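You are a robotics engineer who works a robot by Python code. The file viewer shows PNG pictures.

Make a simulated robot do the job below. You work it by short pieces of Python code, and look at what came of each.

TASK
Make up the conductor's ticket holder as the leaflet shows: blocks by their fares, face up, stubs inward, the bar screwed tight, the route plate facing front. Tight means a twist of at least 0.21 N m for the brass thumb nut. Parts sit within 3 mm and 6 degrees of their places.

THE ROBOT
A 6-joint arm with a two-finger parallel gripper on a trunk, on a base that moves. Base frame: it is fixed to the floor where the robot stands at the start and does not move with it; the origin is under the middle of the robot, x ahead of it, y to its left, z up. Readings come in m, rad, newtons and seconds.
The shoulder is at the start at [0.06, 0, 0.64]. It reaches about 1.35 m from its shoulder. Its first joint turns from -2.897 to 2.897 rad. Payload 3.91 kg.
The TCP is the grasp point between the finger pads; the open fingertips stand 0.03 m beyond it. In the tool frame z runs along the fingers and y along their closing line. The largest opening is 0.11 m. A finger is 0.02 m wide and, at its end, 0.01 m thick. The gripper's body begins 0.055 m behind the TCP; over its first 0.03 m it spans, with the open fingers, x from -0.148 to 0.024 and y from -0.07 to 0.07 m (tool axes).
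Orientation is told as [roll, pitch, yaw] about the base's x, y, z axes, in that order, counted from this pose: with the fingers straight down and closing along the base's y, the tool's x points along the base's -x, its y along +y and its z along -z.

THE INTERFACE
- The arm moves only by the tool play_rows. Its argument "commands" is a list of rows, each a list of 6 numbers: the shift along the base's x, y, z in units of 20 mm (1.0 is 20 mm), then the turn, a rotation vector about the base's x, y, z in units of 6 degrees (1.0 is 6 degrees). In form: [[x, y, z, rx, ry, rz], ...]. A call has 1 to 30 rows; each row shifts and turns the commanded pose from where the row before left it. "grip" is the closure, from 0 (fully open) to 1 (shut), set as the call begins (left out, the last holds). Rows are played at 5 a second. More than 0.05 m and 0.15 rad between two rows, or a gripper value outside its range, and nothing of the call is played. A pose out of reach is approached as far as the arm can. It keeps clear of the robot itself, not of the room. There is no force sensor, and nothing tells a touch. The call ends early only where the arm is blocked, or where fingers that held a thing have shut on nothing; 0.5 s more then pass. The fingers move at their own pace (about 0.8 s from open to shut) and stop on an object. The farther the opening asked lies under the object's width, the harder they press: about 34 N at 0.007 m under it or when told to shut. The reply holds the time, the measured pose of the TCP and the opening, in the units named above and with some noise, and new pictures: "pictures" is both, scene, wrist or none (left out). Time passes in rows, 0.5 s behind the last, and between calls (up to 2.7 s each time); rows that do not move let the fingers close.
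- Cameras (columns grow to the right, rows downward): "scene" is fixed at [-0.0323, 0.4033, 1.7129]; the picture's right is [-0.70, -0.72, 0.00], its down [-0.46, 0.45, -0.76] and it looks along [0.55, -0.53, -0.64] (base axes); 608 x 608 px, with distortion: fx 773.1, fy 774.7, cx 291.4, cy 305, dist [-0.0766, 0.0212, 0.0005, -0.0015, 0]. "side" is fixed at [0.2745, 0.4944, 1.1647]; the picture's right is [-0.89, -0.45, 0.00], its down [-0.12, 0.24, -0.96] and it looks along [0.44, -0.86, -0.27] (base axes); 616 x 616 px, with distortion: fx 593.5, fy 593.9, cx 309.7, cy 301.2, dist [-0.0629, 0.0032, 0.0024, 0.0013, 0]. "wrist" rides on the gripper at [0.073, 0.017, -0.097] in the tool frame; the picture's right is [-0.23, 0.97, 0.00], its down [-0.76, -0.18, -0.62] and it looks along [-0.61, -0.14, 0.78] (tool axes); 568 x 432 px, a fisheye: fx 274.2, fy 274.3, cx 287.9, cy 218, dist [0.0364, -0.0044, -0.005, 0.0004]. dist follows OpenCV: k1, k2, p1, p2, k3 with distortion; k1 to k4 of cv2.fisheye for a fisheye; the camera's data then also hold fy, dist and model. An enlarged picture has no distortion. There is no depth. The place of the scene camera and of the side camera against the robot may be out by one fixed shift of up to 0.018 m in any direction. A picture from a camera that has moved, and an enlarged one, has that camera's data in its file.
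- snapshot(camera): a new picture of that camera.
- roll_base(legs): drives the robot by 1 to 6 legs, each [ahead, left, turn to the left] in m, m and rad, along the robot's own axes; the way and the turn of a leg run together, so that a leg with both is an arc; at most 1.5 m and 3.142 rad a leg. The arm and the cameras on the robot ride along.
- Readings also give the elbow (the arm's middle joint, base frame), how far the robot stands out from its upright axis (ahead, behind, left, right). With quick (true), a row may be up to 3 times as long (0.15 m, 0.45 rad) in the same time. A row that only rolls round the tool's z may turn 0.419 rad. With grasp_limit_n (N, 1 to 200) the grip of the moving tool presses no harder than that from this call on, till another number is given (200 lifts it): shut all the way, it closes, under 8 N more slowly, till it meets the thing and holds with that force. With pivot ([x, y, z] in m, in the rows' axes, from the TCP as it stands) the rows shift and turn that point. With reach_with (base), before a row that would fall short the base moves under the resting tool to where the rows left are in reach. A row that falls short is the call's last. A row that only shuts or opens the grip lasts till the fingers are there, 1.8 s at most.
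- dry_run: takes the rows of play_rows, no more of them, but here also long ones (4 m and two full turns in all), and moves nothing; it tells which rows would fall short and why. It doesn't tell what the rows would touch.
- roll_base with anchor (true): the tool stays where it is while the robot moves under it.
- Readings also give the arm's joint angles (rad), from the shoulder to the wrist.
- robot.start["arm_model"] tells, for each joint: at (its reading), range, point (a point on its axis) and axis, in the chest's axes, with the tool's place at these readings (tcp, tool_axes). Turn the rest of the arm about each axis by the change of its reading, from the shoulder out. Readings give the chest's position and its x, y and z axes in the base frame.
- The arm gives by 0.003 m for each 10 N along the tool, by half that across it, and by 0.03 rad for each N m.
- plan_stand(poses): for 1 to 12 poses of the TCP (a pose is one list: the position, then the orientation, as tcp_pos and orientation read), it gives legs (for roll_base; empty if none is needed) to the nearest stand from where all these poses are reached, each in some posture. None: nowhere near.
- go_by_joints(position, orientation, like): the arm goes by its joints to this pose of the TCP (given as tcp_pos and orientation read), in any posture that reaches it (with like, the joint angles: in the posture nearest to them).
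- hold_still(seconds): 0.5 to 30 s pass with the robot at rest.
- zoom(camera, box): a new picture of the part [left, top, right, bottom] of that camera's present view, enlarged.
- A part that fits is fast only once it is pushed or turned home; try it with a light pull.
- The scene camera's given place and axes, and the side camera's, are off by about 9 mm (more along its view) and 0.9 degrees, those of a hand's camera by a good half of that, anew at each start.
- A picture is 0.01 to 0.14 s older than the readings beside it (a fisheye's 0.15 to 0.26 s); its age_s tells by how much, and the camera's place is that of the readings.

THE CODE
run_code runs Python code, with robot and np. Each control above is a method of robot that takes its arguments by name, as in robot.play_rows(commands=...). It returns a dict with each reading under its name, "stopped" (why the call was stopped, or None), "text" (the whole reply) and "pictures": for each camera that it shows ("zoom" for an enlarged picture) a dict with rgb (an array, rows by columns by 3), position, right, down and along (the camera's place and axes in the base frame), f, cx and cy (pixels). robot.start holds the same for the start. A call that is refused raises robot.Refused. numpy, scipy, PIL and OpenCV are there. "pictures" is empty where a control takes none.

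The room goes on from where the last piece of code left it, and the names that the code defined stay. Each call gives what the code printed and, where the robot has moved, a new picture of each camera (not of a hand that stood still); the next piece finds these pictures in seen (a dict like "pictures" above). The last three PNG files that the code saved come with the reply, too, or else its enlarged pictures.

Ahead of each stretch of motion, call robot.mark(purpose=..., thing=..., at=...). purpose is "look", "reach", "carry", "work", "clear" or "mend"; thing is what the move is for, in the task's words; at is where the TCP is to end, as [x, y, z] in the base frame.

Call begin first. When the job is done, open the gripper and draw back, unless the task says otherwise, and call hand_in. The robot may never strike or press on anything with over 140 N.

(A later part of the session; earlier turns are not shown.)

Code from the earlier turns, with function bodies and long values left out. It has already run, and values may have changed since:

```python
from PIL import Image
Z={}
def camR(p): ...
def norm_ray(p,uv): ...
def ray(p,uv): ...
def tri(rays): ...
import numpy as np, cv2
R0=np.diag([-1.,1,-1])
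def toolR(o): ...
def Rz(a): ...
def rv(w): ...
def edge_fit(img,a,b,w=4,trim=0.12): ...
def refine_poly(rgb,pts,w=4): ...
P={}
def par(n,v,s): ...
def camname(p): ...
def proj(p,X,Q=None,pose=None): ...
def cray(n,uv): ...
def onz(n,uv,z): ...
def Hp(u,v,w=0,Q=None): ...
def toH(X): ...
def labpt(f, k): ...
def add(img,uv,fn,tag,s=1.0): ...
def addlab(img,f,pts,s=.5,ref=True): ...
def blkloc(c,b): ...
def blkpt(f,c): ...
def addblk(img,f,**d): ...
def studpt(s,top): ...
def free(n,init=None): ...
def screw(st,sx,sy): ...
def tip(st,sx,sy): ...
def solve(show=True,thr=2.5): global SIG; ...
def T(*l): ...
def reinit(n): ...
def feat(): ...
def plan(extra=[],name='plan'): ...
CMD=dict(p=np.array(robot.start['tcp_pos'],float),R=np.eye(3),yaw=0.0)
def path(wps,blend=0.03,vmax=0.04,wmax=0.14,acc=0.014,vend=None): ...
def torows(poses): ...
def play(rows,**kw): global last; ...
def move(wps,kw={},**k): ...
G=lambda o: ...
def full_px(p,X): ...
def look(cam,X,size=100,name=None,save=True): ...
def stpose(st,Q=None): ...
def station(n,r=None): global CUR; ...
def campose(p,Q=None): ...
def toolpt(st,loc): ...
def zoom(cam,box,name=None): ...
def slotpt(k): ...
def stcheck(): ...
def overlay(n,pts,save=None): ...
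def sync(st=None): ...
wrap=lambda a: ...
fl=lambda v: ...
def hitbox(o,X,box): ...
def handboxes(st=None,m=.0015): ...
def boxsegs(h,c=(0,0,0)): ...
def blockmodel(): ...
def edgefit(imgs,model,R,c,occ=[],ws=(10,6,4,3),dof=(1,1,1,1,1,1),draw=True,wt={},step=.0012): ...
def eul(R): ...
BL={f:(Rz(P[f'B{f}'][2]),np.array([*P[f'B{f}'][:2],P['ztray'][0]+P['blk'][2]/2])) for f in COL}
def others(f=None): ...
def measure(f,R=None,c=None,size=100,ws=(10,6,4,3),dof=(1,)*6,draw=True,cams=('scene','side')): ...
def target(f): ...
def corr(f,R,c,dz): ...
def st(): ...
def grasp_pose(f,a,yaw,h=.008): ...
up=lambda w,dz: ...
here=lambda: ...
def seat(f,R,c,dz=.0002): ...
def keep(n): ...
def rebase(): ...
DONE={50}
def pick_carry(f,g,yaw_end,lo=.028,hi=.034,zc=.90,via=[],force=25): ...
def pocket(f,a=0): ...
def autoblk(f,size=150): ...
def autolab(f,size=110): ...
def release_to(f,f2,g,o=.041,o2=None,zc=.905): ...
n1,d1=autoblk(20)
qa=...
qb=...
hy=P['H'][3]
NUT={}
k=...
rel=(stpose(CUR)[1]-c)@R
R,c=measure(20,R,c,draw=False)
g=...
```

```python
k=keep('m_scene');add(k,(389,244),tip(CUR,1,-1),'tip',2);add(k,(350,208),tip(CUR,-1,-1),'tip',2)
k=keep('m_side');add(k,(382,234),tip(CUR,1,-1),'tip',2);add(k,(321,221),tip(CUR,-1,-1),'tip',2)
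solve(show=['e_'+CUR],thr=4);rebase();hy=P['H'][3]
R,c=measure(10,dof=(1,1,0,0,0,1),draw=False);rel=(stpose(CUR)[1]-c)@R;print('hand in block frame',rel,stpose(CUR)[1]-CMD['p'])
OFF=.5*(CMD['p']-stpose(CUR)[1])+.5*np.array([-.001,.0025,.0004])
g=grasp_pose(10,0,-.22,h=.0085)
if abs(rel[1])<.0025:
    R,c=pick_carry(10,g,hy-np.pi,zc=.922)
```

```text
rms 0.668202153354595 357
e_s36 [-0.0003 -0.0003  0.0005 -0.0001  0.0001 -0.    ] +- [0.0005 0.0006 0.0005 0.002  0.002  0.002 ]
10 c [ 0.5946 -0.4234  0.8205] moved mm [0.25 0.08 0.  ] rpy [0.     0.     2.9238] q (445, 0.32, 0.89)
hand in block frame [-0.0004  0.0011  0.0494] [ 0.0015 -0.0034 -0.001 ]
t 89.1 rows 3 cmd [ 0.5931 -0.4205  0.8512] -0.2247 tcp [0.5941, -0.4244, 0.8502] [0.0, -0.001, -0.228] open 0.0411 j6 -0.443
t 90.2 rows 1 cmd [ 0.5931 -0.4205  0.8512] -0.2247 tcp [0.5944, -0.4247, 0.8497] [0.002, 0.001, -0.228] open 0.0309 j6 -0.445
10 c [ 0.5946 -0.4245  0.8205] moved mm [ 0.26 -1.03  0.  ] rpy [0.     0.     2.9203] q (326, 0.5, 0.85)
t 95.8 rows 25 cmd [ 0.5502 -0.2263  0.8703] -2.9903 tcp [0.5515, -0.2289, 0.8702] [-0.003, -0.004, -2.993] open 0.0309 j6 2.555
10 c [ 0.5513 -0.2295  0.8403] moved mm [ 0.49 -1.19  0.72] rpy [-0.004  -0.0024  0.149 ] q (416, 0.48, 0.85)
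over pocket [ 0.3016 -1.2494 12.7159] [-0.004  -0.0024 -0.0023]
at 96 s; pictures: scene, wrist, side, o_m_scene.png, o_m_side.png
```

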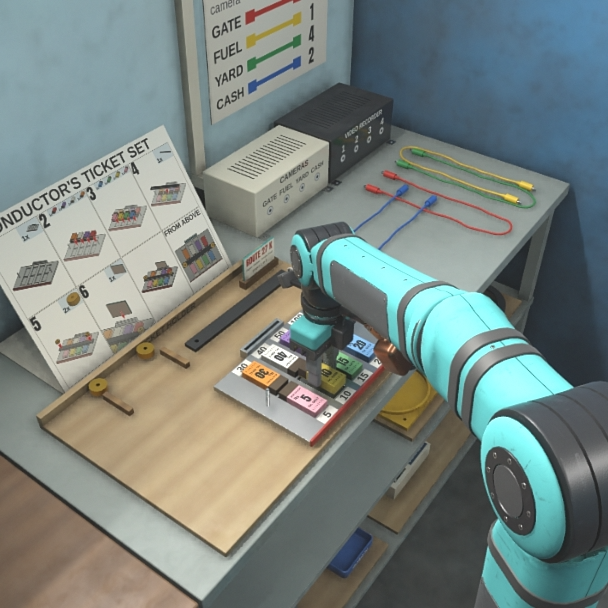

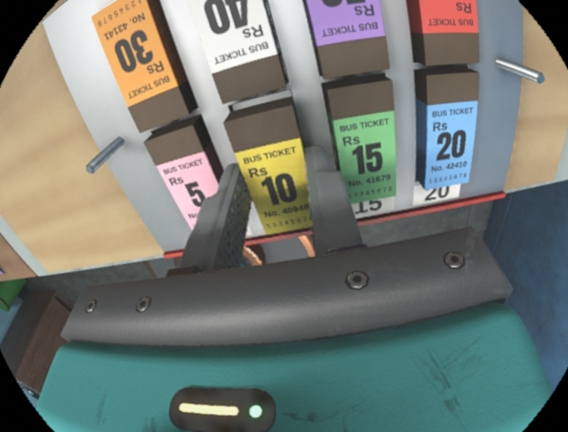

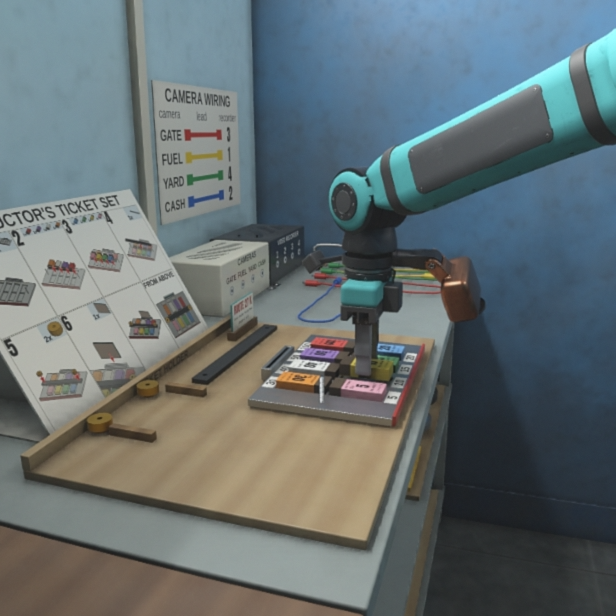

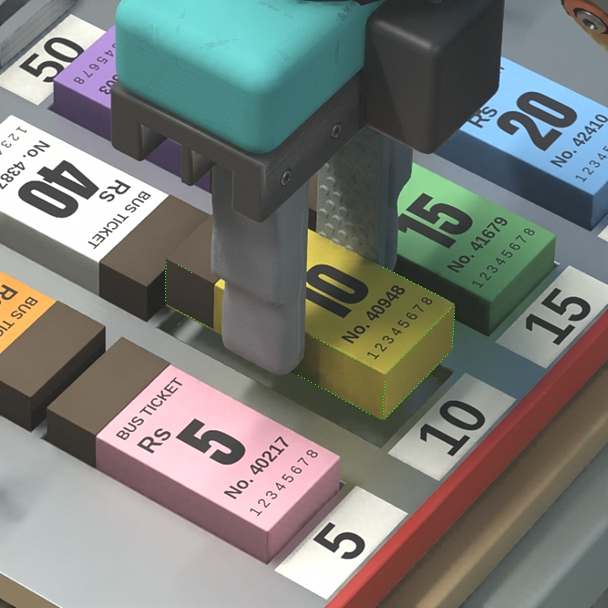

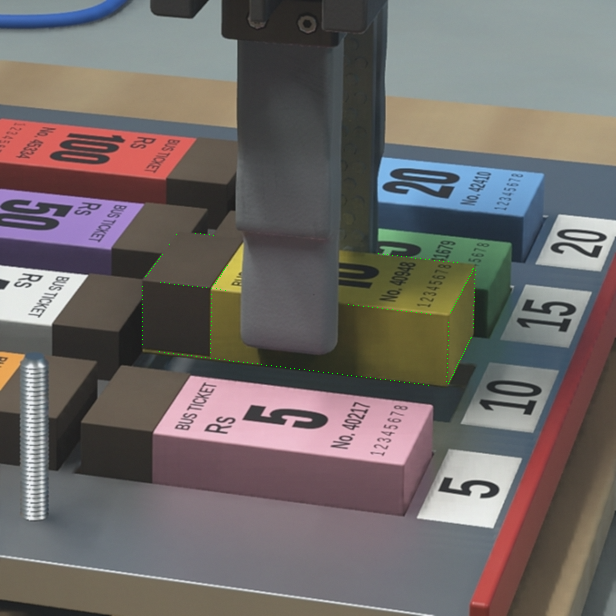

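```python
R,c=measure(10,R,c,draw=False)
def circ(c,r,n=16):
    a=np.linspace(0,2*np.pi,n+1);p=np.array(c)+r*np.c_[np.cos(a),np.sin(a),0*a];return list(zip(p[:-1],p[1:]))
BARH=np.array([.1315,.013,.0035])
def barmodel():return boxsegs(BARH)+circ([.115,0,.0035],.0041)+circ([-.115,0,.0035],.0041),[(np.zeros(3),BARH-.0001)]
def studboxes():return [(np.eye(3),Hp(0,s*P['stud'][0],.0178),np.array([.0032,.0032,.0182])) for s in(1,-1)]
def measure_bar(R,c,dof=(1,)*6,ws=(10,6,4,3),draw=True):
    ims=[]
    for s in(1,-1):
        for cam in('scene','side'):n=f'bar_{cam}{s}';look(cam,c+R@[s*.10,0,-.003],100,n,save=False);ims.append(n)
    R2,c2,q=edgefit(ims,barmodel(),R,c,handboxes()+others()+studboxes(),ws,dof,draw)
    print('bar',c2,((c2-c)*1e3).round(2),eul(R2),q);return R2,c2
d=P['holeL']-P['holeR'];BAR=(Rz(np.arctan2(d[1],d[0])),(P['holeL']+P['holeR'])/2-[0,0,.0035])
if seat(10,R,c):
    DONE.add(10)
    OFF=np.array([-.0012,.0025,.0005])
    g=np.r_[BAR[1][:2]+OFF[:2],P['ztray'][0]+.0316+OFF[2],eul(BAR[0])[2]-np.pi]
    robot.mark(purpose='clear',thing='ticket block Rs 10',at=fl(up(here(),.03)))
    play([[0]*6],grip=G(.039))
    robot.mark(purpose='reach',thing='bar',at=fl(g))
    h=here();h[2]=.90
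    move([h,[g[0],g[1],.895,g[3]],up(g,.016)],blend=.025,vend=.008);st()
    BL[10]=measure(10,Rz(target(10)[1]),target(10)[0],draw=False,cams=('side',),dof=(1,1,0,0,0,1))
    BAR=measure_bar(*BAR,draw=False)
    print((stpose(CUR)[1]-BAR[1])@BAR[0])
    look('scene',CMD['p']-[0,0,.025],100,'m_scene');look('side',CMD['p']-[0,0,.025],100,'m_side');zoom('side',[245,290,425,470],'chk')
```

```text
10 c [ 0.5513 -0.2296  0.8402] moved mm [ 0.02 -0.04 -0.05] rpy [-0.0035 -0.0019  0.1488] q (413, 0.48, 0.84)
t 97.0 rows 4 cmd [ 0.5497 -0.225   0.8578] -2.9877 tcp [0.5517, -0.2293, 0.8588] [-0.003, -0.004, -2.993] open 0.0309 j6 2.557
10 c [ 0.5512 -0.2285  0.8288] moved mm [ 0.34 -0.19  1.2 ] rpy [0.     0.     0.1484] q (252, 0.24, 0.94)
seat [ 0.3094 -0.2371  1.205 ] [ 0.      0.     -0.0029]
t 97.6 rows 1 cmd [ 0.5497 -0.225   0.8578] -2.9877 tcp [0.5503, -0.2289, 0.8564] [0.002, -0.002, -2.993] open 0.039 j6 2.557
t 101.5 rows 17 cmd [ 0.7848 -0.2627  0.8601] -1.4401 tcp [0.7863, -0.2661, 0.8592] [0.0, 0.006, -1.444] open 0.039 j6 1.089
10 c [ 0.5513 -0.2283  0.8276] moved mm [0.49 0.02 0.  ] rpy [0.     0.     0.1432] q (221, 0.53, 0.68)
bar [ 0.786  -0.2651  0.8156] [-0.02  0.04 -0.13] [0.0016 0.0018 1.6987] (1832, 0.5, 0.88)
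[-0.0011 -0.0002  0.0436]
at 101 s; pictures: scene, wrist, side, m_scene.png, m_side.png, chk.png
```

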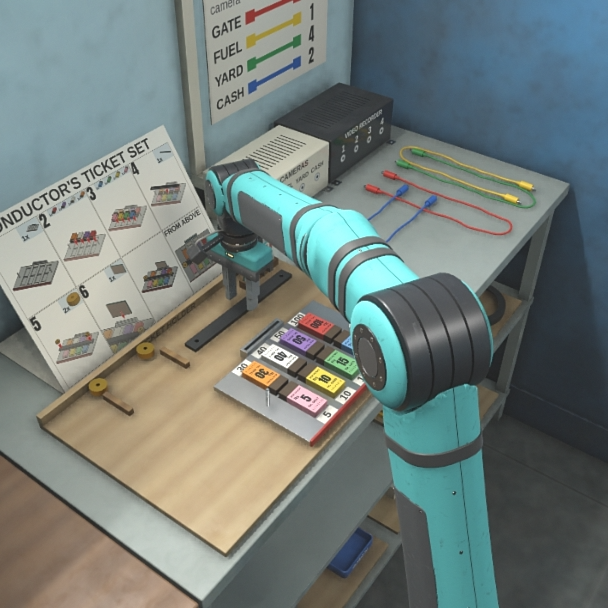

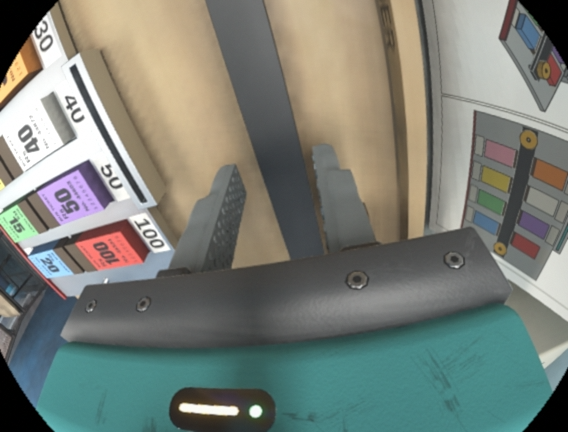

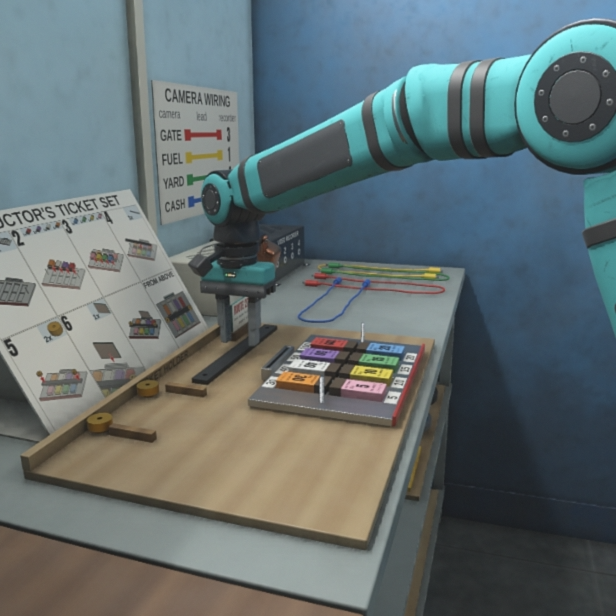

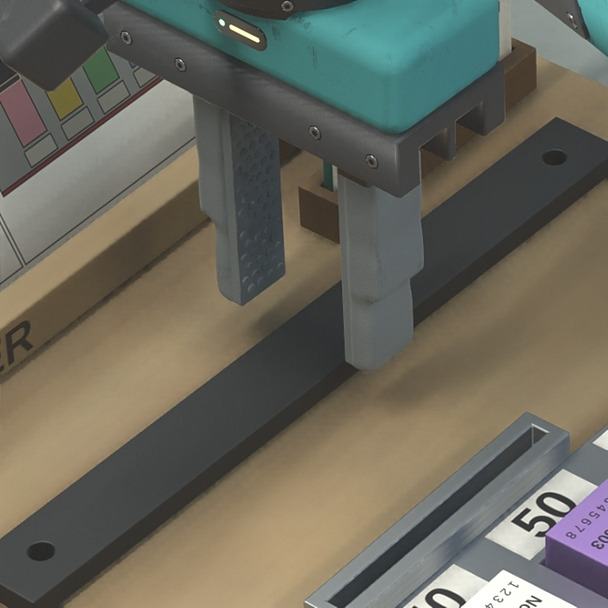

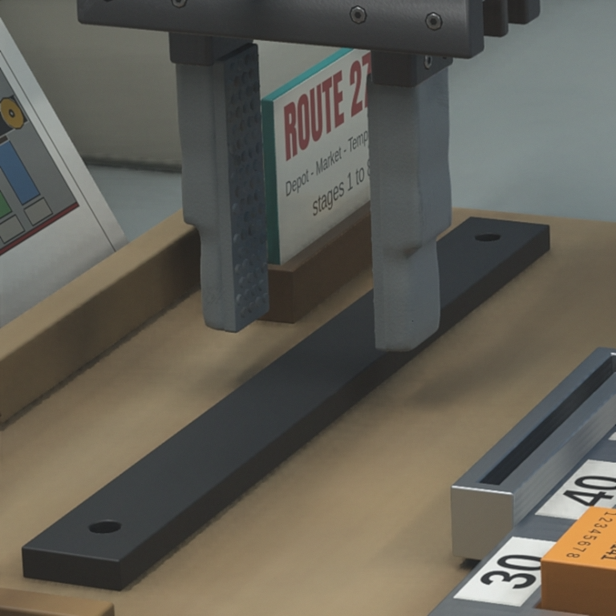

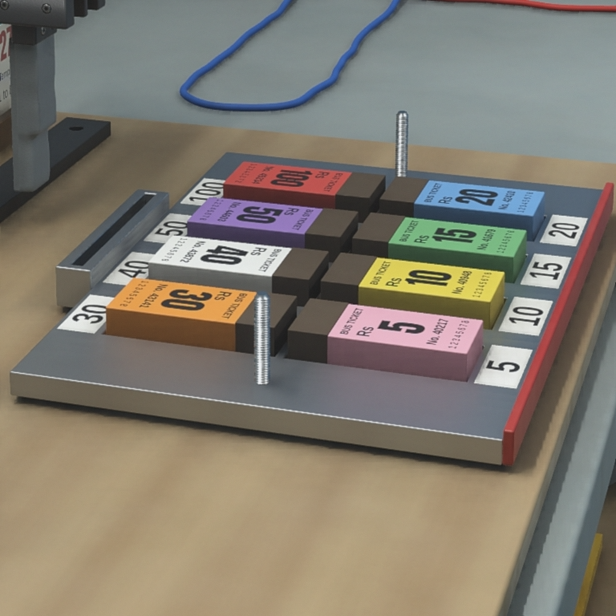

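```python
k=keep('m_scene');add(k,(242,306),tip(CUR,1,1),'tip',2);add(k,(285,272),tip(CUR,-1,1),'tip',2)
k=keep('m_side');add(k,(236,333),tip(CUR,1,1),'tip',2);add(k,(268,311),tip(CUR,-1,1),'tip',2);add(k,(376,349),tip(CUR,1,-1),'tip',2)
solve(show=['e_'+CUR,'H','ztray'],thr=4);rebase();hy=P['H'][3]
BAR=measure_bar(*BAR,draw=False)
rel=(stpose(CUR)[1]-BAR[1])@BAR[0];print(rel,stpose(CUR)[1]-CMD['p'])
OFF=.6*(CMD['p']-stpose(CUR)[1])+.4*np.array([-.001,.0028,.0005])
g=np.r_[BAR[1][:2]+OFF[:2],P['ztray'][0]+.0315+OFF[2],eul(BAR[0])[2]-np.pi+.002]
move([g],acc=.006)
play([[0]*6],grip=1.0,grasp_limit_n=30)
if .022<last['opening']<.029:
    st();R,c=measure_bar(*BAR,draw=False)
    yt=hy+np.pi/2;ct=Hp(0,0,.0355+.0035+.005);dy=wrap(yt-eul(R)[2])
    w=np.r_[ct+Rz(dy)@(CMD['p']-OFF-c)+OFF,CMD['yaw']+dy]
    robot.mark(purpose='carry',thing='bar',at=fl(up(w,-.029)))
    h=here();h[2]=w[2]+.012
    move([h,up(w,.012),w],blend=[.035,.02],vend=.007);st()
    R,c=measure_bar(Rz(yt),ct);print(toH(c),toH(c+R@[.115,0,-.0035]),toH(c+R@[-.115,0,-.0035]))
```

```text
rms 0.6653521694729934 362
e_s40 [-0.0007 -0.001  -0.0001 -0.0002  0.0002  0.    ] +- [0.0005 0.0006 0.0004 0.002  0.002  0.002 ]
H [ 0.5921 -0.2474  0.8247  0.1516] +- [0.0003 0.0003 0.0006 0.0013]
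ztray [0.812] +- [0.0006]
bar [ 0.786  -0.2649  0.8157] [0.03 0.24 0.08] [0.0037 0.0018 1.6992] (1781, 0.51, 0.84)
[-0.0022  0.0008  0.0434] [ 0.0008 -0.0044 -0.001 ]
t 102.8 rows 4 cmd [ 0.7851 -0.2612  0.8443] -1.4404 tcp [0.7858, -0.2654, 0.8443] [0.0, 0.006, -1.446] open 0.039 j6 1.091
t 103.7 rows 1 cmd [ 0.7851 -0.2612  0.8443] -1.4404 tcp [0.7858, -0.2655, 0.8444] [0.005, 0.002, -1.442] open 0.0252 j6 1.093
bar [ 0.7852 -0.265   0.8163] [-0.8  -0.13  0.62] [0.0013 0.005  1.6987] (1525, 0.41, 0.87)
t 106.4 rows 11 cmd [ 0.592  -0.2435  0.8968] -1.4167 tcp [0.5929, -0.2473, 0.8964] [-0.002, 0.0, -1.422] open 0.0252 j6 0.988
bar [ 0.5927 -0.2461  0.8689] [0.54 1.35 0.14] [0.023  0.0052 1.7221] (1379, 0.3, 0.82)
[0.0007 0.0013 0.0441] [0.0007 0.1162 0.0401] [ 0.0006 -0.1138  0.0412]
at 106 s; pictures: scene, wrist, side, o_bar_side1.png, o_bar_scene-1.png, o_bar_side-1.png
```

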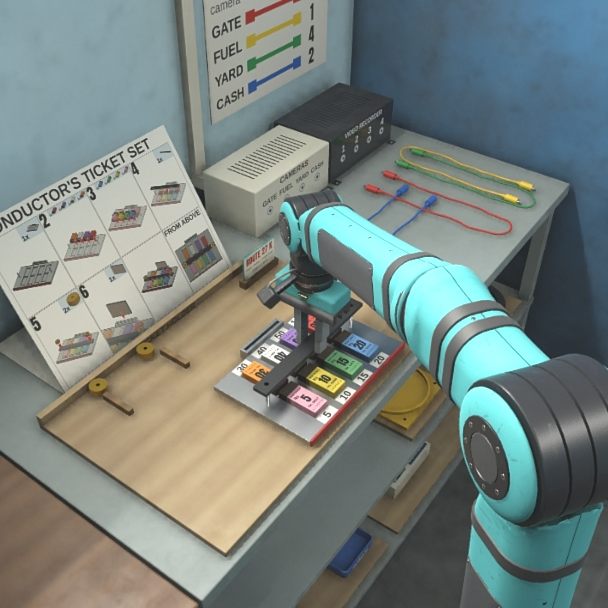

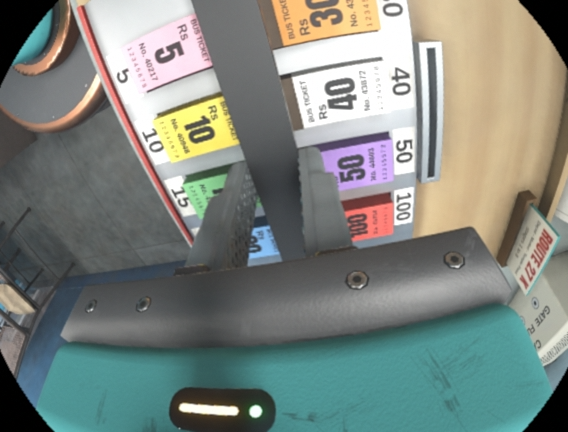

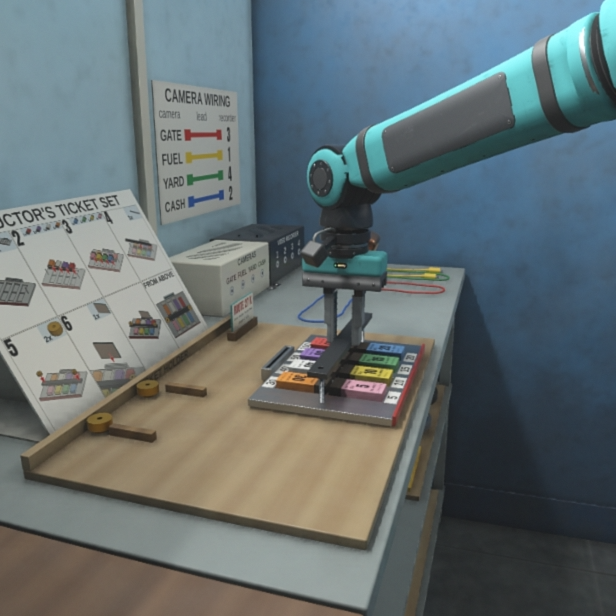

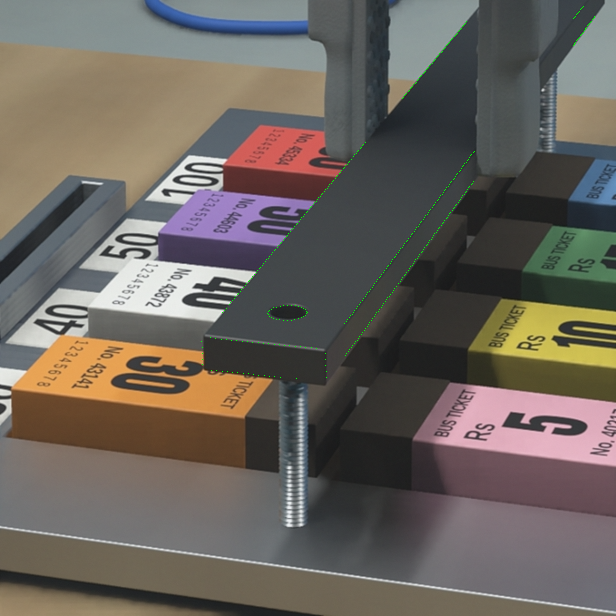

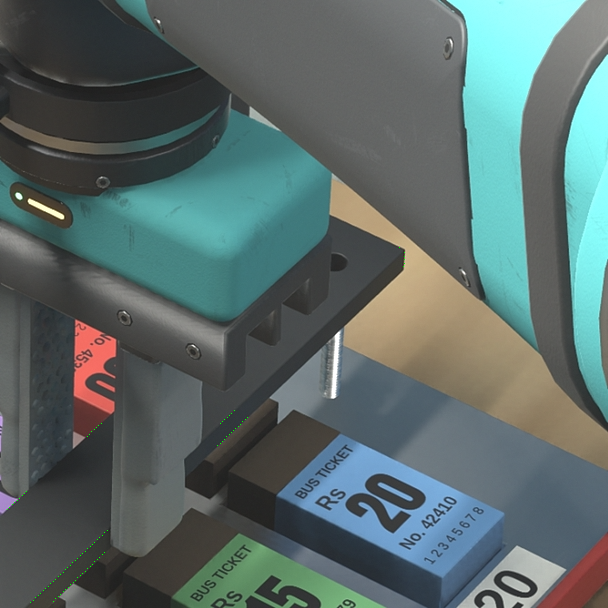

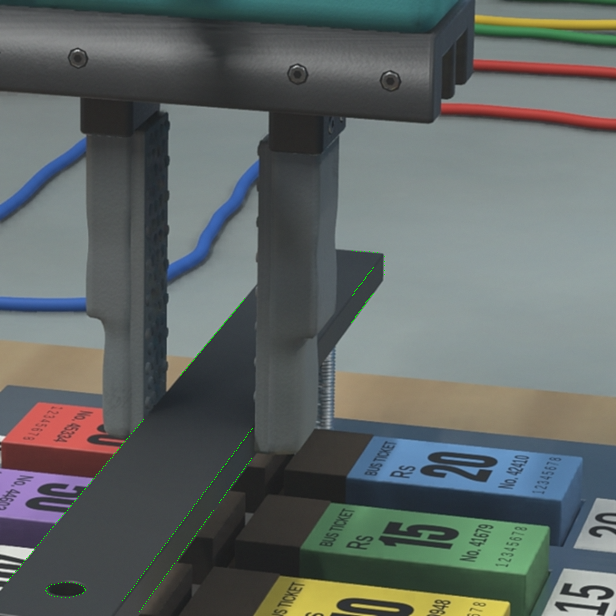

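```python
R,c=measure_bar(R,c,draw=False)
d=Hp(0,0,0)-c;d[2]=0;w=np.r_[CMD['p']+d,CMD['yaw']+wrap(yt-eul(R)[2])]
play(torows(np.array([up(w,-.0008),up(w,-.0025),up(w,-.005),up(w,-.008),up(w,-.0105)])));st()
R,c=measure_bar(Rz(yt),np.r_[Hp(0,0)[:2],c[2]-.0105]);print(toH(c),toH(c+R@[.115,0,-.0035]),toH(c+R@[-.115,0,-.0035]))
if toH(c)[2]<.0355 and abs(eul(R)[1])<.012:
    dz=toH(c)[2]-.0035-.0112
    move([up(here(),-dz)],acc=.004);st()
    R,c=measure_bar(Rz(yt),Hp(0,0,.0147));print(toH(c),toH(c+R@[.115,0,-.0035]),toH(c+R@[-.115,0,-.0035]))
```

```text
bar [ 0.5927 -0.2462  0.8688] [ 0.09 -0.12 -0.07] [0.023  0.0052 1.7219] (1360, 0.29, 0.83)
t 107.9 rows 5 cmd [ 0.5914 -0.2448  0.8863] -1.4161 tcp [0.5926, -0.2496, 0.8859] [-0.002, 0.0, -1.422] open 0.0252 j6 0.984
bar [ 0.592  -0.2479  0.8579] [-0.15 -0.5  -0.4 ] [0.0243 0.0051 1.7222] (1384, 0.33, 0.79)
[-0.0002 -0.0005  0.0332] [-0.0003  0.1145  0.0291] [-0.0003 -0.1155  0.0303]
t 109.1 rows 5 cmd [ 0.5914 -0.2448  0.8678] -1.4161 tcp [0.5909, -0.2489, 0.8679] [0.001, 0.004, -1.423] open 0.0252 j6 0.981
bar [ 0.5925 -0.2478  0.8407] [ 0.4  -0.37  1.23] [0.0219 0.0015 1.7221] (1158, 0.28, 0.87)
[ 0.0003 -0.0004  0.0159] [0.0003 0.1146 0.0123] [ 0.0002 -0.1154  0.0126]
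at 109 s; pictures: scene, wrist, side, o_bar_side1.png, o_bar_scene-1.png, o_bar_side-1.png
```

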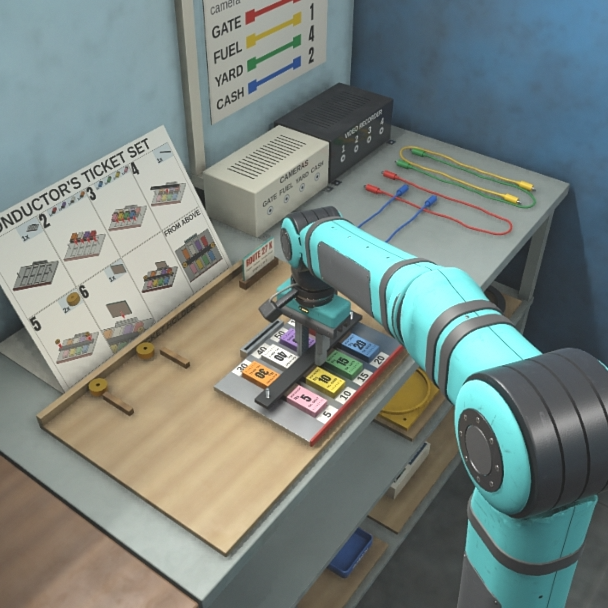

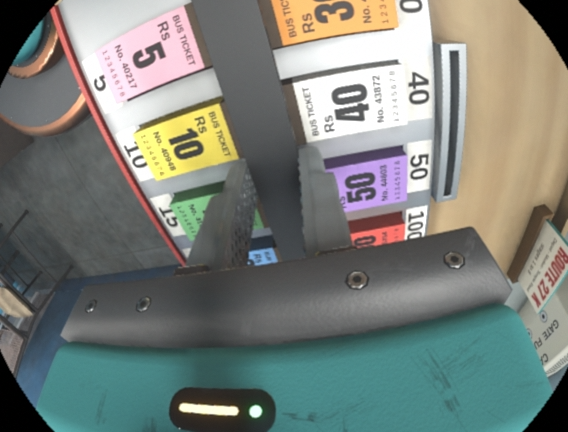

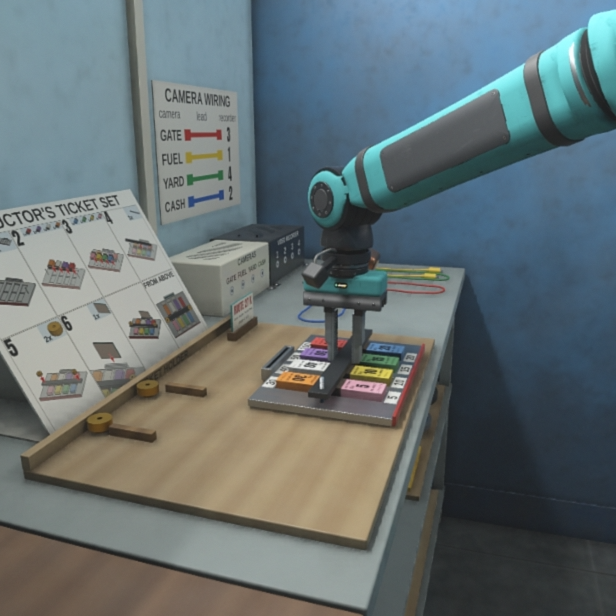

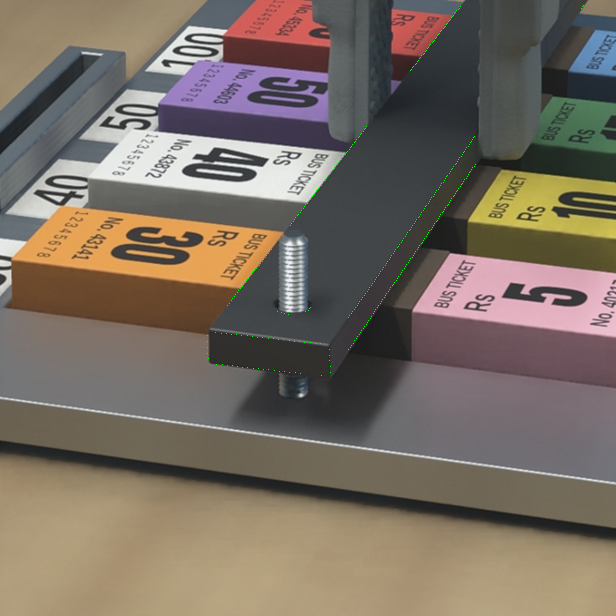

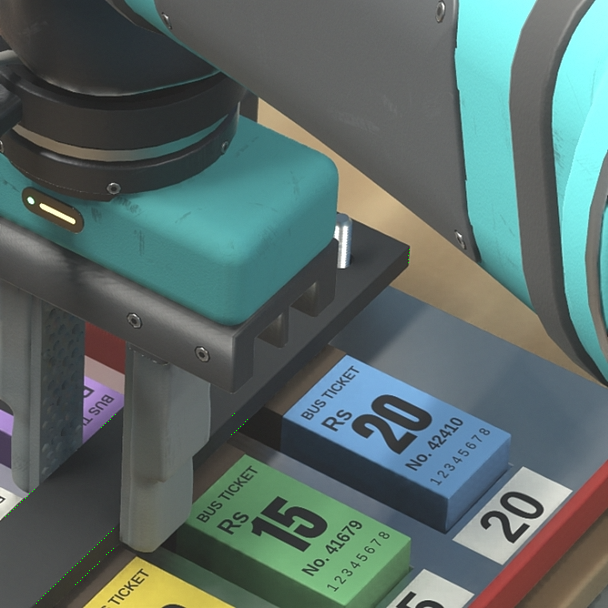

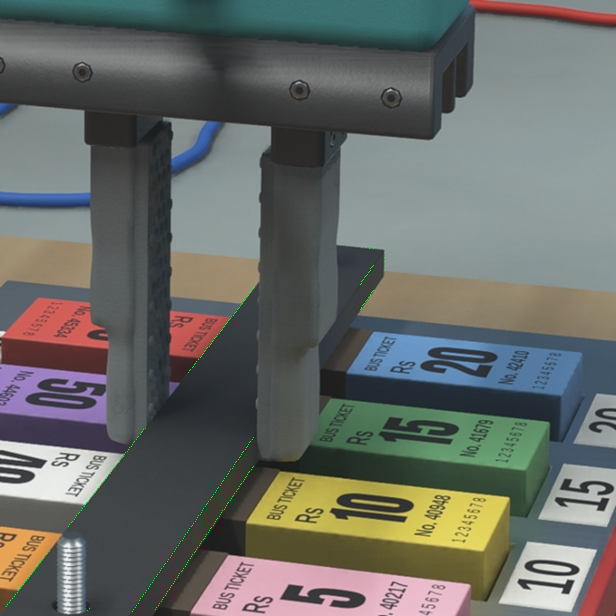

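```python
F=feat();zw=F['w0'][2]
wp=np.array([F['w0'],onz('w_nutA',(0,375),zw),onz('w_nutA',(425,0),zw),onz('w_nutB2',(0,271),zw),onz('w_nutB2',(309,0),zw)]);print(wp)
k_=np.polyfit(wp[:,1],wp[:,0],1);wa=np.arctan(-k_[0]);print('wall normal',wa)
for n in('nutA','nutB'):print(n,(np.polyval(k_,P[n][1])-P[n][0])*np.cos(wa))
F['w1']=np.array([np.polyval(k_,-.25),-.25,zw])
plan([(*P['nutA'][:2],.596,.035),(*P['nutB'][:2],.3306,.036)])
im=Image.open('plan.png').crop((130,130,430,330)).resize((900,600),Image.LANCZOS);im.save('plan.png')
zoom('side',[70,390,130,450],'x1');zoom('side',[295,360,355,420],'x2')
print('leaflet',T(('leaf',(400,14)),('leaf2',(339,27))),T(('leaf',(213,364)),('leaf2',(168,325))),T(('leaf',(398,241)),('leaf2',(366,245))))
```

```text
[[ 0.7919  0.1362  0.8288]
 [ 0.8024  0.0702  0.8288]
 [ 0.8135  0.0022  0.8288]
 [ 0.8211 -0.0451  0.8288]
 [ 0.827  -0.0818  0.8288]]
wall normal 0.15985985211105017
nutA 0.01507630613181598
nutB 0.015714006496498026
leaflet (array([ 1.0446, -0.3183,  1.0633]), array([0.44, 0.44])) (array([ 0.9158, -0.0256,  0.9228]), array([0.08, 0.08])) (array([ 0.9518, -0.2278,  0.9211]), array([0.71, 0.71]))
at 109 s; pictures: plan.png, x1.png, x2.png
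```

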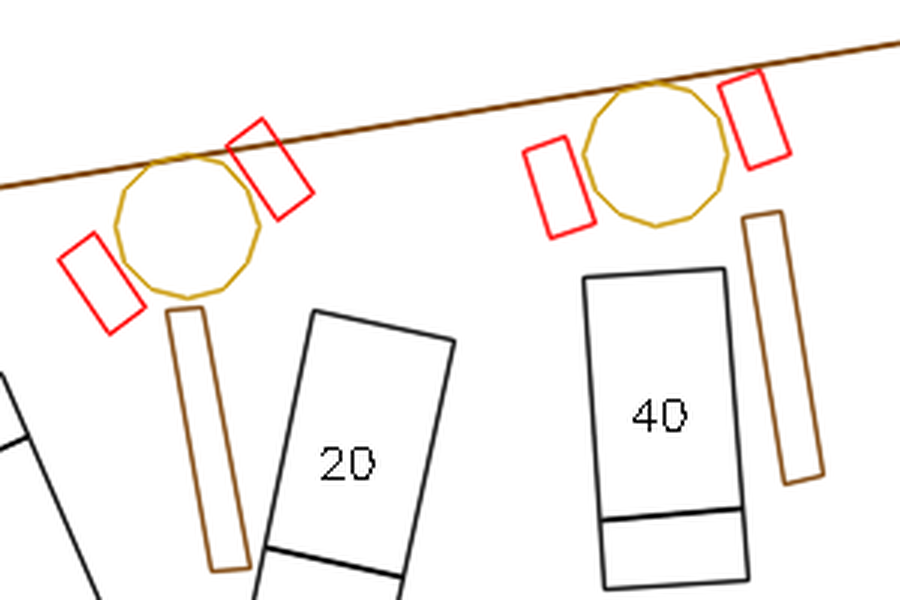

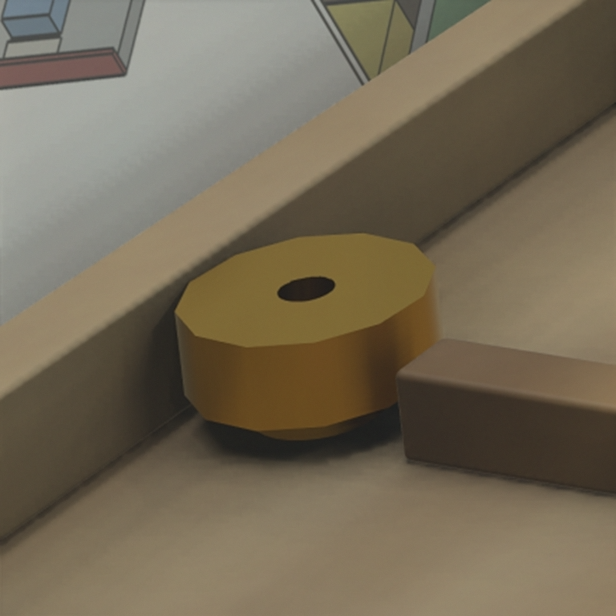

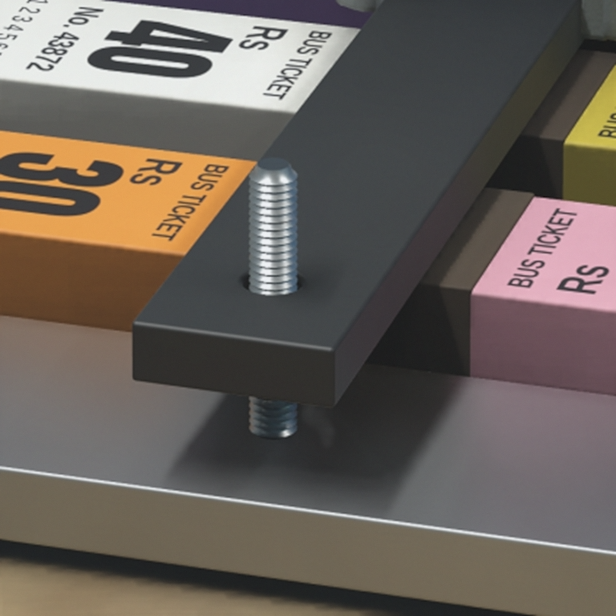

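```python
def nutmodel():
    a=np.arange(13)*np.pi/6;p=.015*np.c_[np.cos(a),np.sin(a),0*a]
    sg=list(zip(p[:-1],p[1:]));q=p-[0,0,NH];sg+=list(zip(q[:-1],q[1:]));sg+=circ([0,0,0],.0033,12)
    return sg,[]
NH=.0115
def nutboxes(R,c):return [(R@Rz(np.pi/12+k*np.pi/6),c-R@[0,0,NH/2],np.array([.01440,.00385,NH/2-.0001])) for k in range(6)]
def measure_nut(R,c,dof=(1,1,1,0,0,1),wss=(14,10,6,4,3),cams=('scene','side'),size=70,draw=True):
    ims=[]
    for cam in cams:look(cam,c-[0,0,.004],size,'n_'+cam,save=False);ims.append('n_'+cam)
    c0=c
    for w in wss:
        sg,_=nutmodel();R,c,q=edgefit(ims,(sg,[]),R,c,handboxes(m=.001)+nutboxes(R,c),(w,),dof,draw and w==wss[-1],step=.0006)
    print('nut',c,((c-c0)*1e3).round(2),eul(R),q);return R,c
OFF=np.array([-.001,.003,.0004])
nb=P['nutB'];g=np.r_[nb[0]-.001+OFF[0],nb[1]+OFF[1],P['ztray'][0]+.0345+OFF[2],-2.82]
robot.mark(purpose='clear',thing='bar',at=fl(up(here(),.03)))
play([[0]*6],grip=G(.036))
robot.mark(purpose='reach',thing='brass thumb nut',at=fl(g))
h=here();h[2]=.915
move([h,[g[0],g[1],.90,g[3]],up(g,.02)],blend=.025,vend=.008);st()
BAR=measure_bar(Rz(yt),Hp(0,0,.0147),draw=False);print(toH(BAR[1]))
Rn,cn=measure_nut(Rz(NUT['nutB']),nb)
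look('wrist',cn,130,'w_n')
```

```text
t 109.6 rows 1 cmd [ 0.5914 -0.2448  0.8678] -1.4161 tcp [0.5927, -0.2496, 0.8672] [-0.001, 0.007, -1.423] open 0.0362 j6 0.981
t 113.3 rows 16 cmd [ 0.8075 -0.0692  0.8669] -2.82 tcp [0.8083, -0.0716, 0.865] [-0.003, 0.0, -2.826] open 0.0362 j6 2.728
bar [ 0.5924 -0.2478  0.8408] [ 0.24 -0.31  1.34] [0.0269 0.0008 1.7216] (1692, 0.35, 0.85)
[ 0.0002 -0.0003  0.016 ]
nut [ 0.8096 -0.0723  0.8277] [ 0.08 -0.14  0.17] [0.     0.     0.0681] (295, 0.59, 0.84)
at 113 s; pictures: scene, wrist, side, o_n_scene.png, o_n_side.png, w_n.png
```

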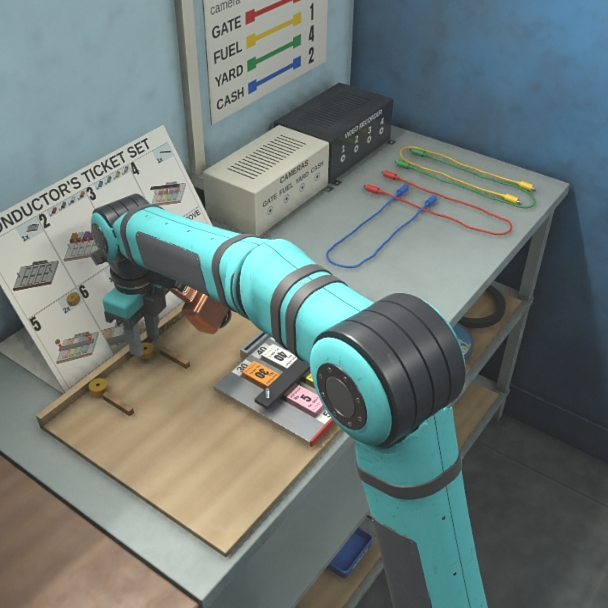

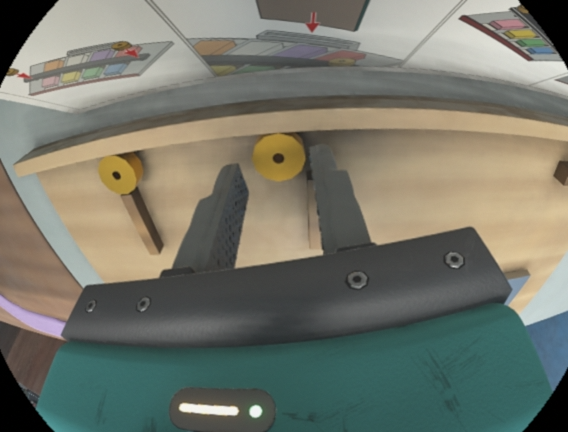

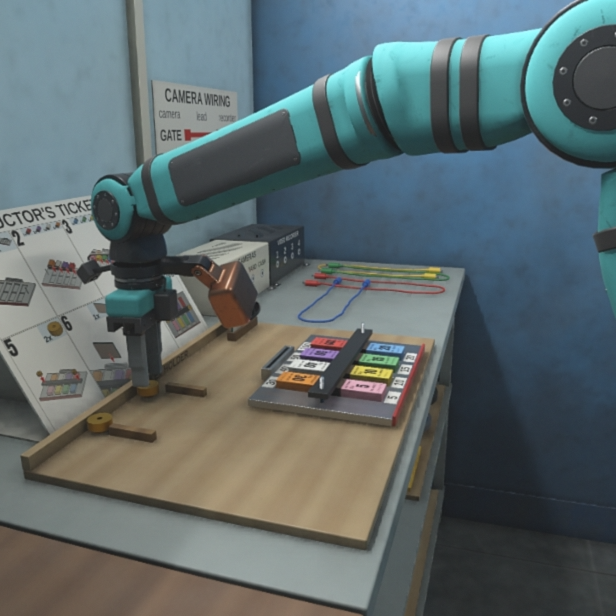

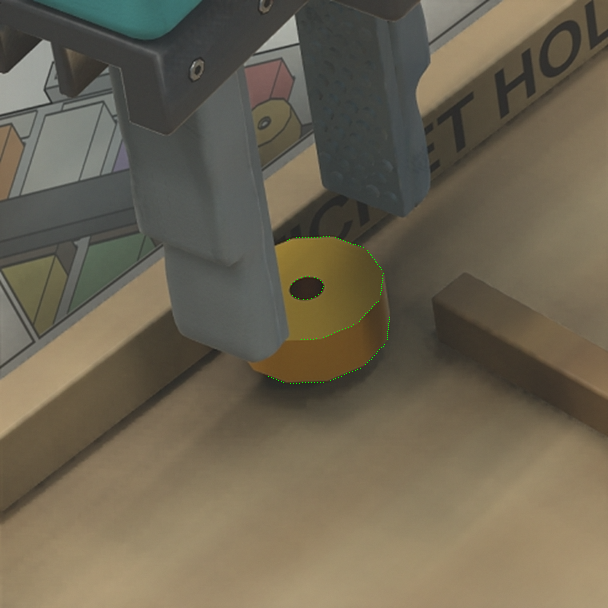

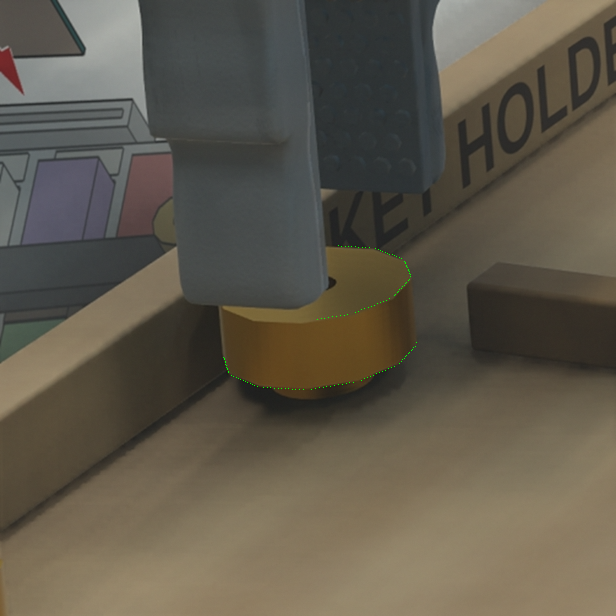

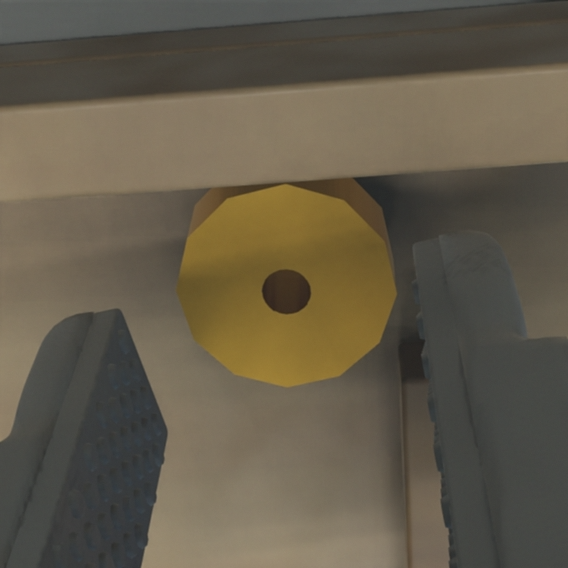

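```python
k=keep('n_scene');add(k,(402,218),tip(CUR,-1,1),'tip',2.5);add(k,(323,189),tip(CUR,1,1),'tip',2.5)
k=keep('n_side');add(k,(421,194),tip(CUR,-1,1),'tip',2.5)
k=keep('w_n');add(k,(286.5,291.5),free('nutB'),'nutB',2);add(k,(119,308),tip(CUR,1,-1),'tip',4);add(k,(169,432),tip(CUR,-1,-1),'tip',4);add(k,(413,242),tip(CUR,1,1),'tip',4)
solve(show=['e_'+CUR,'H','ztray'],thr=4);rebase();hy=P['H'][3]
print(stpose(CUR)[1]-P['nutB'],stpose(CUR)[1]-CMD['p'])
_others=others
def others(f=None):return _others(f)+([(*BAR,BARH+.0005)] if f else [])
for f in(5,30):
    R,c=measure(f,draw=False);print((toH(c)-toH(target(f)[0]))*1e3)
for f in(10,15,20):
    R,c=measure(f,draw=False,cams=('side',),dof=(1,0,1,0,1,0));print((toH(c)-toH(target(f)[0]))*1e3)
zoom('side',[305,335,405,435],'x1');zoom('side',[318,350,368,400],'x2');zoom('scene',[240,345,330,435],'x3');
```

```text
rms 0.6666349031974562 369
e_s45 [-0.0007 -0.0003  0.0011 -0.0001  0.0003  0.0002] +- [0.0004 0.0004 0.0004 0.002  0.002  0.002 ]
H [ 0.5922 -0.2474  0.8246  0.1513] +- [0.0003 0.0003 0.0006 0.0012]
ztray [0.8119] +- [0.0006]
[-0.0022  0.0003  0.0388] [ 0.     -0.0027 -0.0009]
5 c [ 0.5429 -0.1781  0.8274] moved mm [-0.43  0.66 -0.09] rpy [-0.0068 -0.0052  0.154 ] q (342, 0.24, 0.91)
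[-0.326   0.7129 -0.0914]
30 c [ 0.6175 -0.1672  0.8273] moved mm [-0.23  0.2  -0.2 ] rpy [ 0.0064 -0.0004 -2.989 ] q (252, 0.22, 0.99)
[-0.1989  0.236  -0.1972]
10 c [ 0.5514 -0.2282  0.8274] moved mm [ 0.48  0.   -0.01] rpy [-0.001  -0.0063  0.1513] q (180, 0.28, 0.89)
[ 0.4789 -0.073  -0.0074]
15 c [ 0.5584 -0.2776  0.8274] moved mm [-0.05  0.   -0.01] rpy [-0.001  -0.0066  0.1513] q (180, 0.27, 0.92)
[-0.0496  0.0076 -0.0134]
20 c [ 0.5662 -0.3271  0.8275] moved mm [0.19 0.   0.09] rpy [-0.0008 -0.0055  0.1513] q (177, 0.25, 0.92)
[ 0.191  -0.0291  0.0893]
at 113 s; pictures: x1.png, x2.png, x3.png
```

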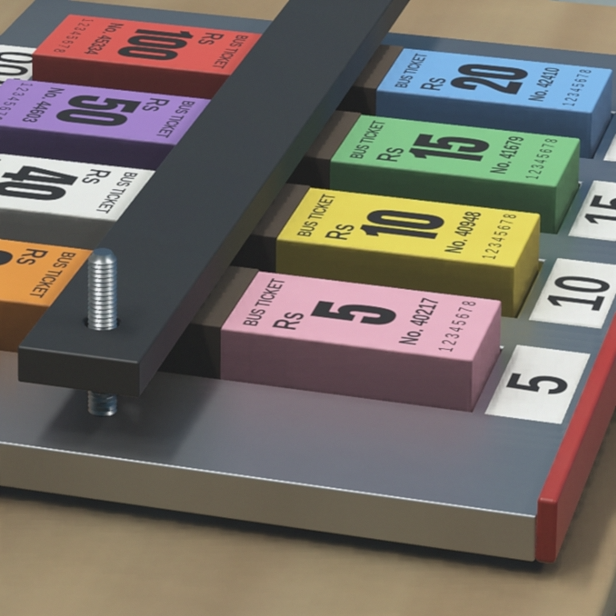

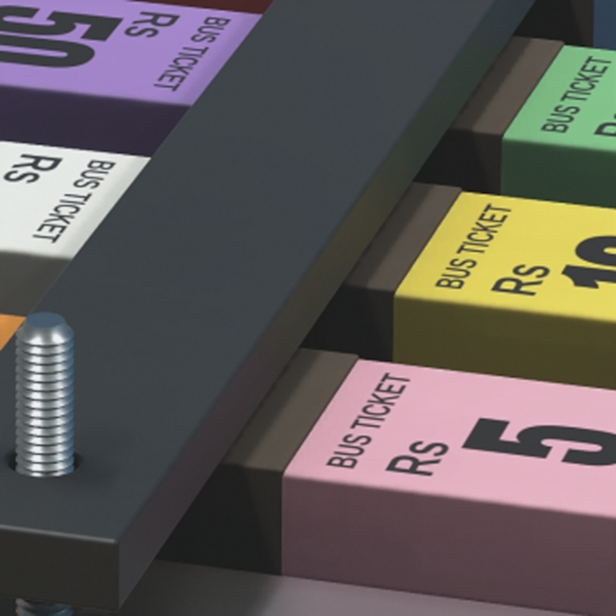

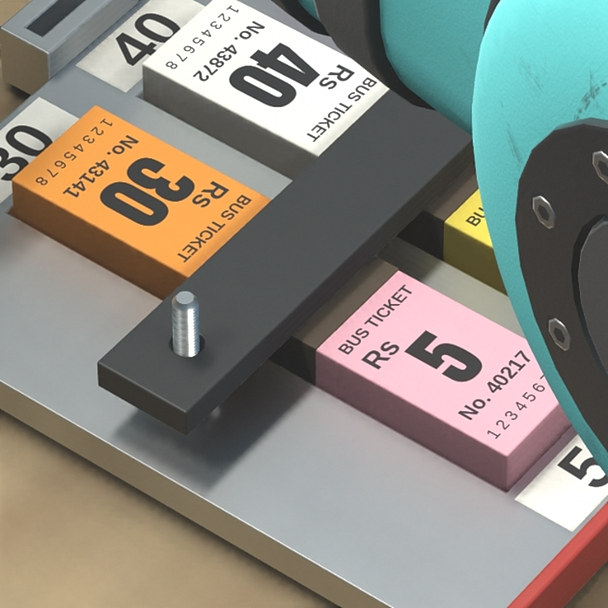

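```python
nb=P['nutB'];d=np.r_[nb[:2]+[-.0007,0],P['ztray'][0]+.0347]-stpose(CUR)[1]
g=np.r_[CMD['p']+d,-2.812];mid=g.copy();mid[2]=CMD['p'][2]-.004
move([mid,g],blend=.004,acc=.006)
play([[0]*6],grip=1.0,grasp_limit_n=20)
stud=lambda s,w=None:Hp(0,s*P['stud'][0],P['stud'][1] if w is None else w)
def nut_in_hand(guess=(0,0,.019),ang=np.pi/12,draw=True):
    Rt,pt=stpose(CUR);c=pt+Rt@guess;R=Rt@R0@Rz(ang)
    look('wrist',c,130,'n_wrist',save=False)
    for w in(24,16,10,6,4):
        R,c,q=edgefit(['n_wrist'],nutmodel(),R,c,handboxes(m=.0005)+nutboxes(R,c),(w,),(1,1,1,0,0,1) if w>8 else (1,)*6,draw and w==4,step=.0005)
    t=(c-pt)@Rt;e=eul((Rt@R0).T@R);print('nut in hand',t*1e3,e,q);return t,e
if .026<last['opening']<.031:
    st();tn,en=nut_in_hand(draw=False)
    yw=2.55;OFF=np.array([-.001,.003,.0])
    w=np.r_[stud(1)+[0,0,.004+.0157]-Rz(yw)@R0@tn+OFF,yw]
    robot.mark(purpose='carry',thing='brass thumb nut',at=fl(up(w,-.006)))
    h=here();h[2]=w[2]+.012
    move([h,up(w,.012),w],dict(quick=True),blend=[.035,.015],vmax=.03,wmax=.28,acc=.012,vend=.006);st()
    tn,en=nut_in_hand(tn,en[2])
    Rt,pt=stpose(CUR)
    Rn,cn=measure_nut(Rt@R0@Rz(en[2]),pt+Rt@tn);print((cn-stud(1))*1e3)
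```

```text
t 114.5 rows 4 cmd [ 0.8091 -0.0695  0.8474] -2.812 tcp [0.8108, -0.0731, 0.8474] [-0.002, -0.002, -2.815] open 0.0362 j6 2.719
t 115.0 rows 1 cmd [ 0.8091 -0.0695  0.8474] -2.812 tcp [0.8103, -0.0734, 0.847] [-0.004, -0.002, -2.815] open 0.0283 j6 2.717
nut in hand [ 0.4303  0.0099 17.7299] [0.0027 0.0016 0.2676] (180, 0.08, 0.96)
t 120.6 rows 25 cmd [ 0.5735 -0.1303  0.8976] 2.55 tcp [0.5726, -0.1339, 0.897] [-0.005, -0.003, 2.544] open 0.0278 j6 -2.801
nut in hand [ 0.1279 -0.0994 18.2455] [-0.0019 -0.003   0.2654] (222, 0.23, 0.96)
nut [ 0.5784 -0.1426  0.8738] [ 5.64 -8.78 -4.91] [-0.0056 -0.0016  2.8389] (105, 0.64, 0.83)
[ 3.6015 -9.0626 13.713 ]
at 121 s; pictures: scene, wrist, side, o_n_wrist.png, o_n_side.png
```

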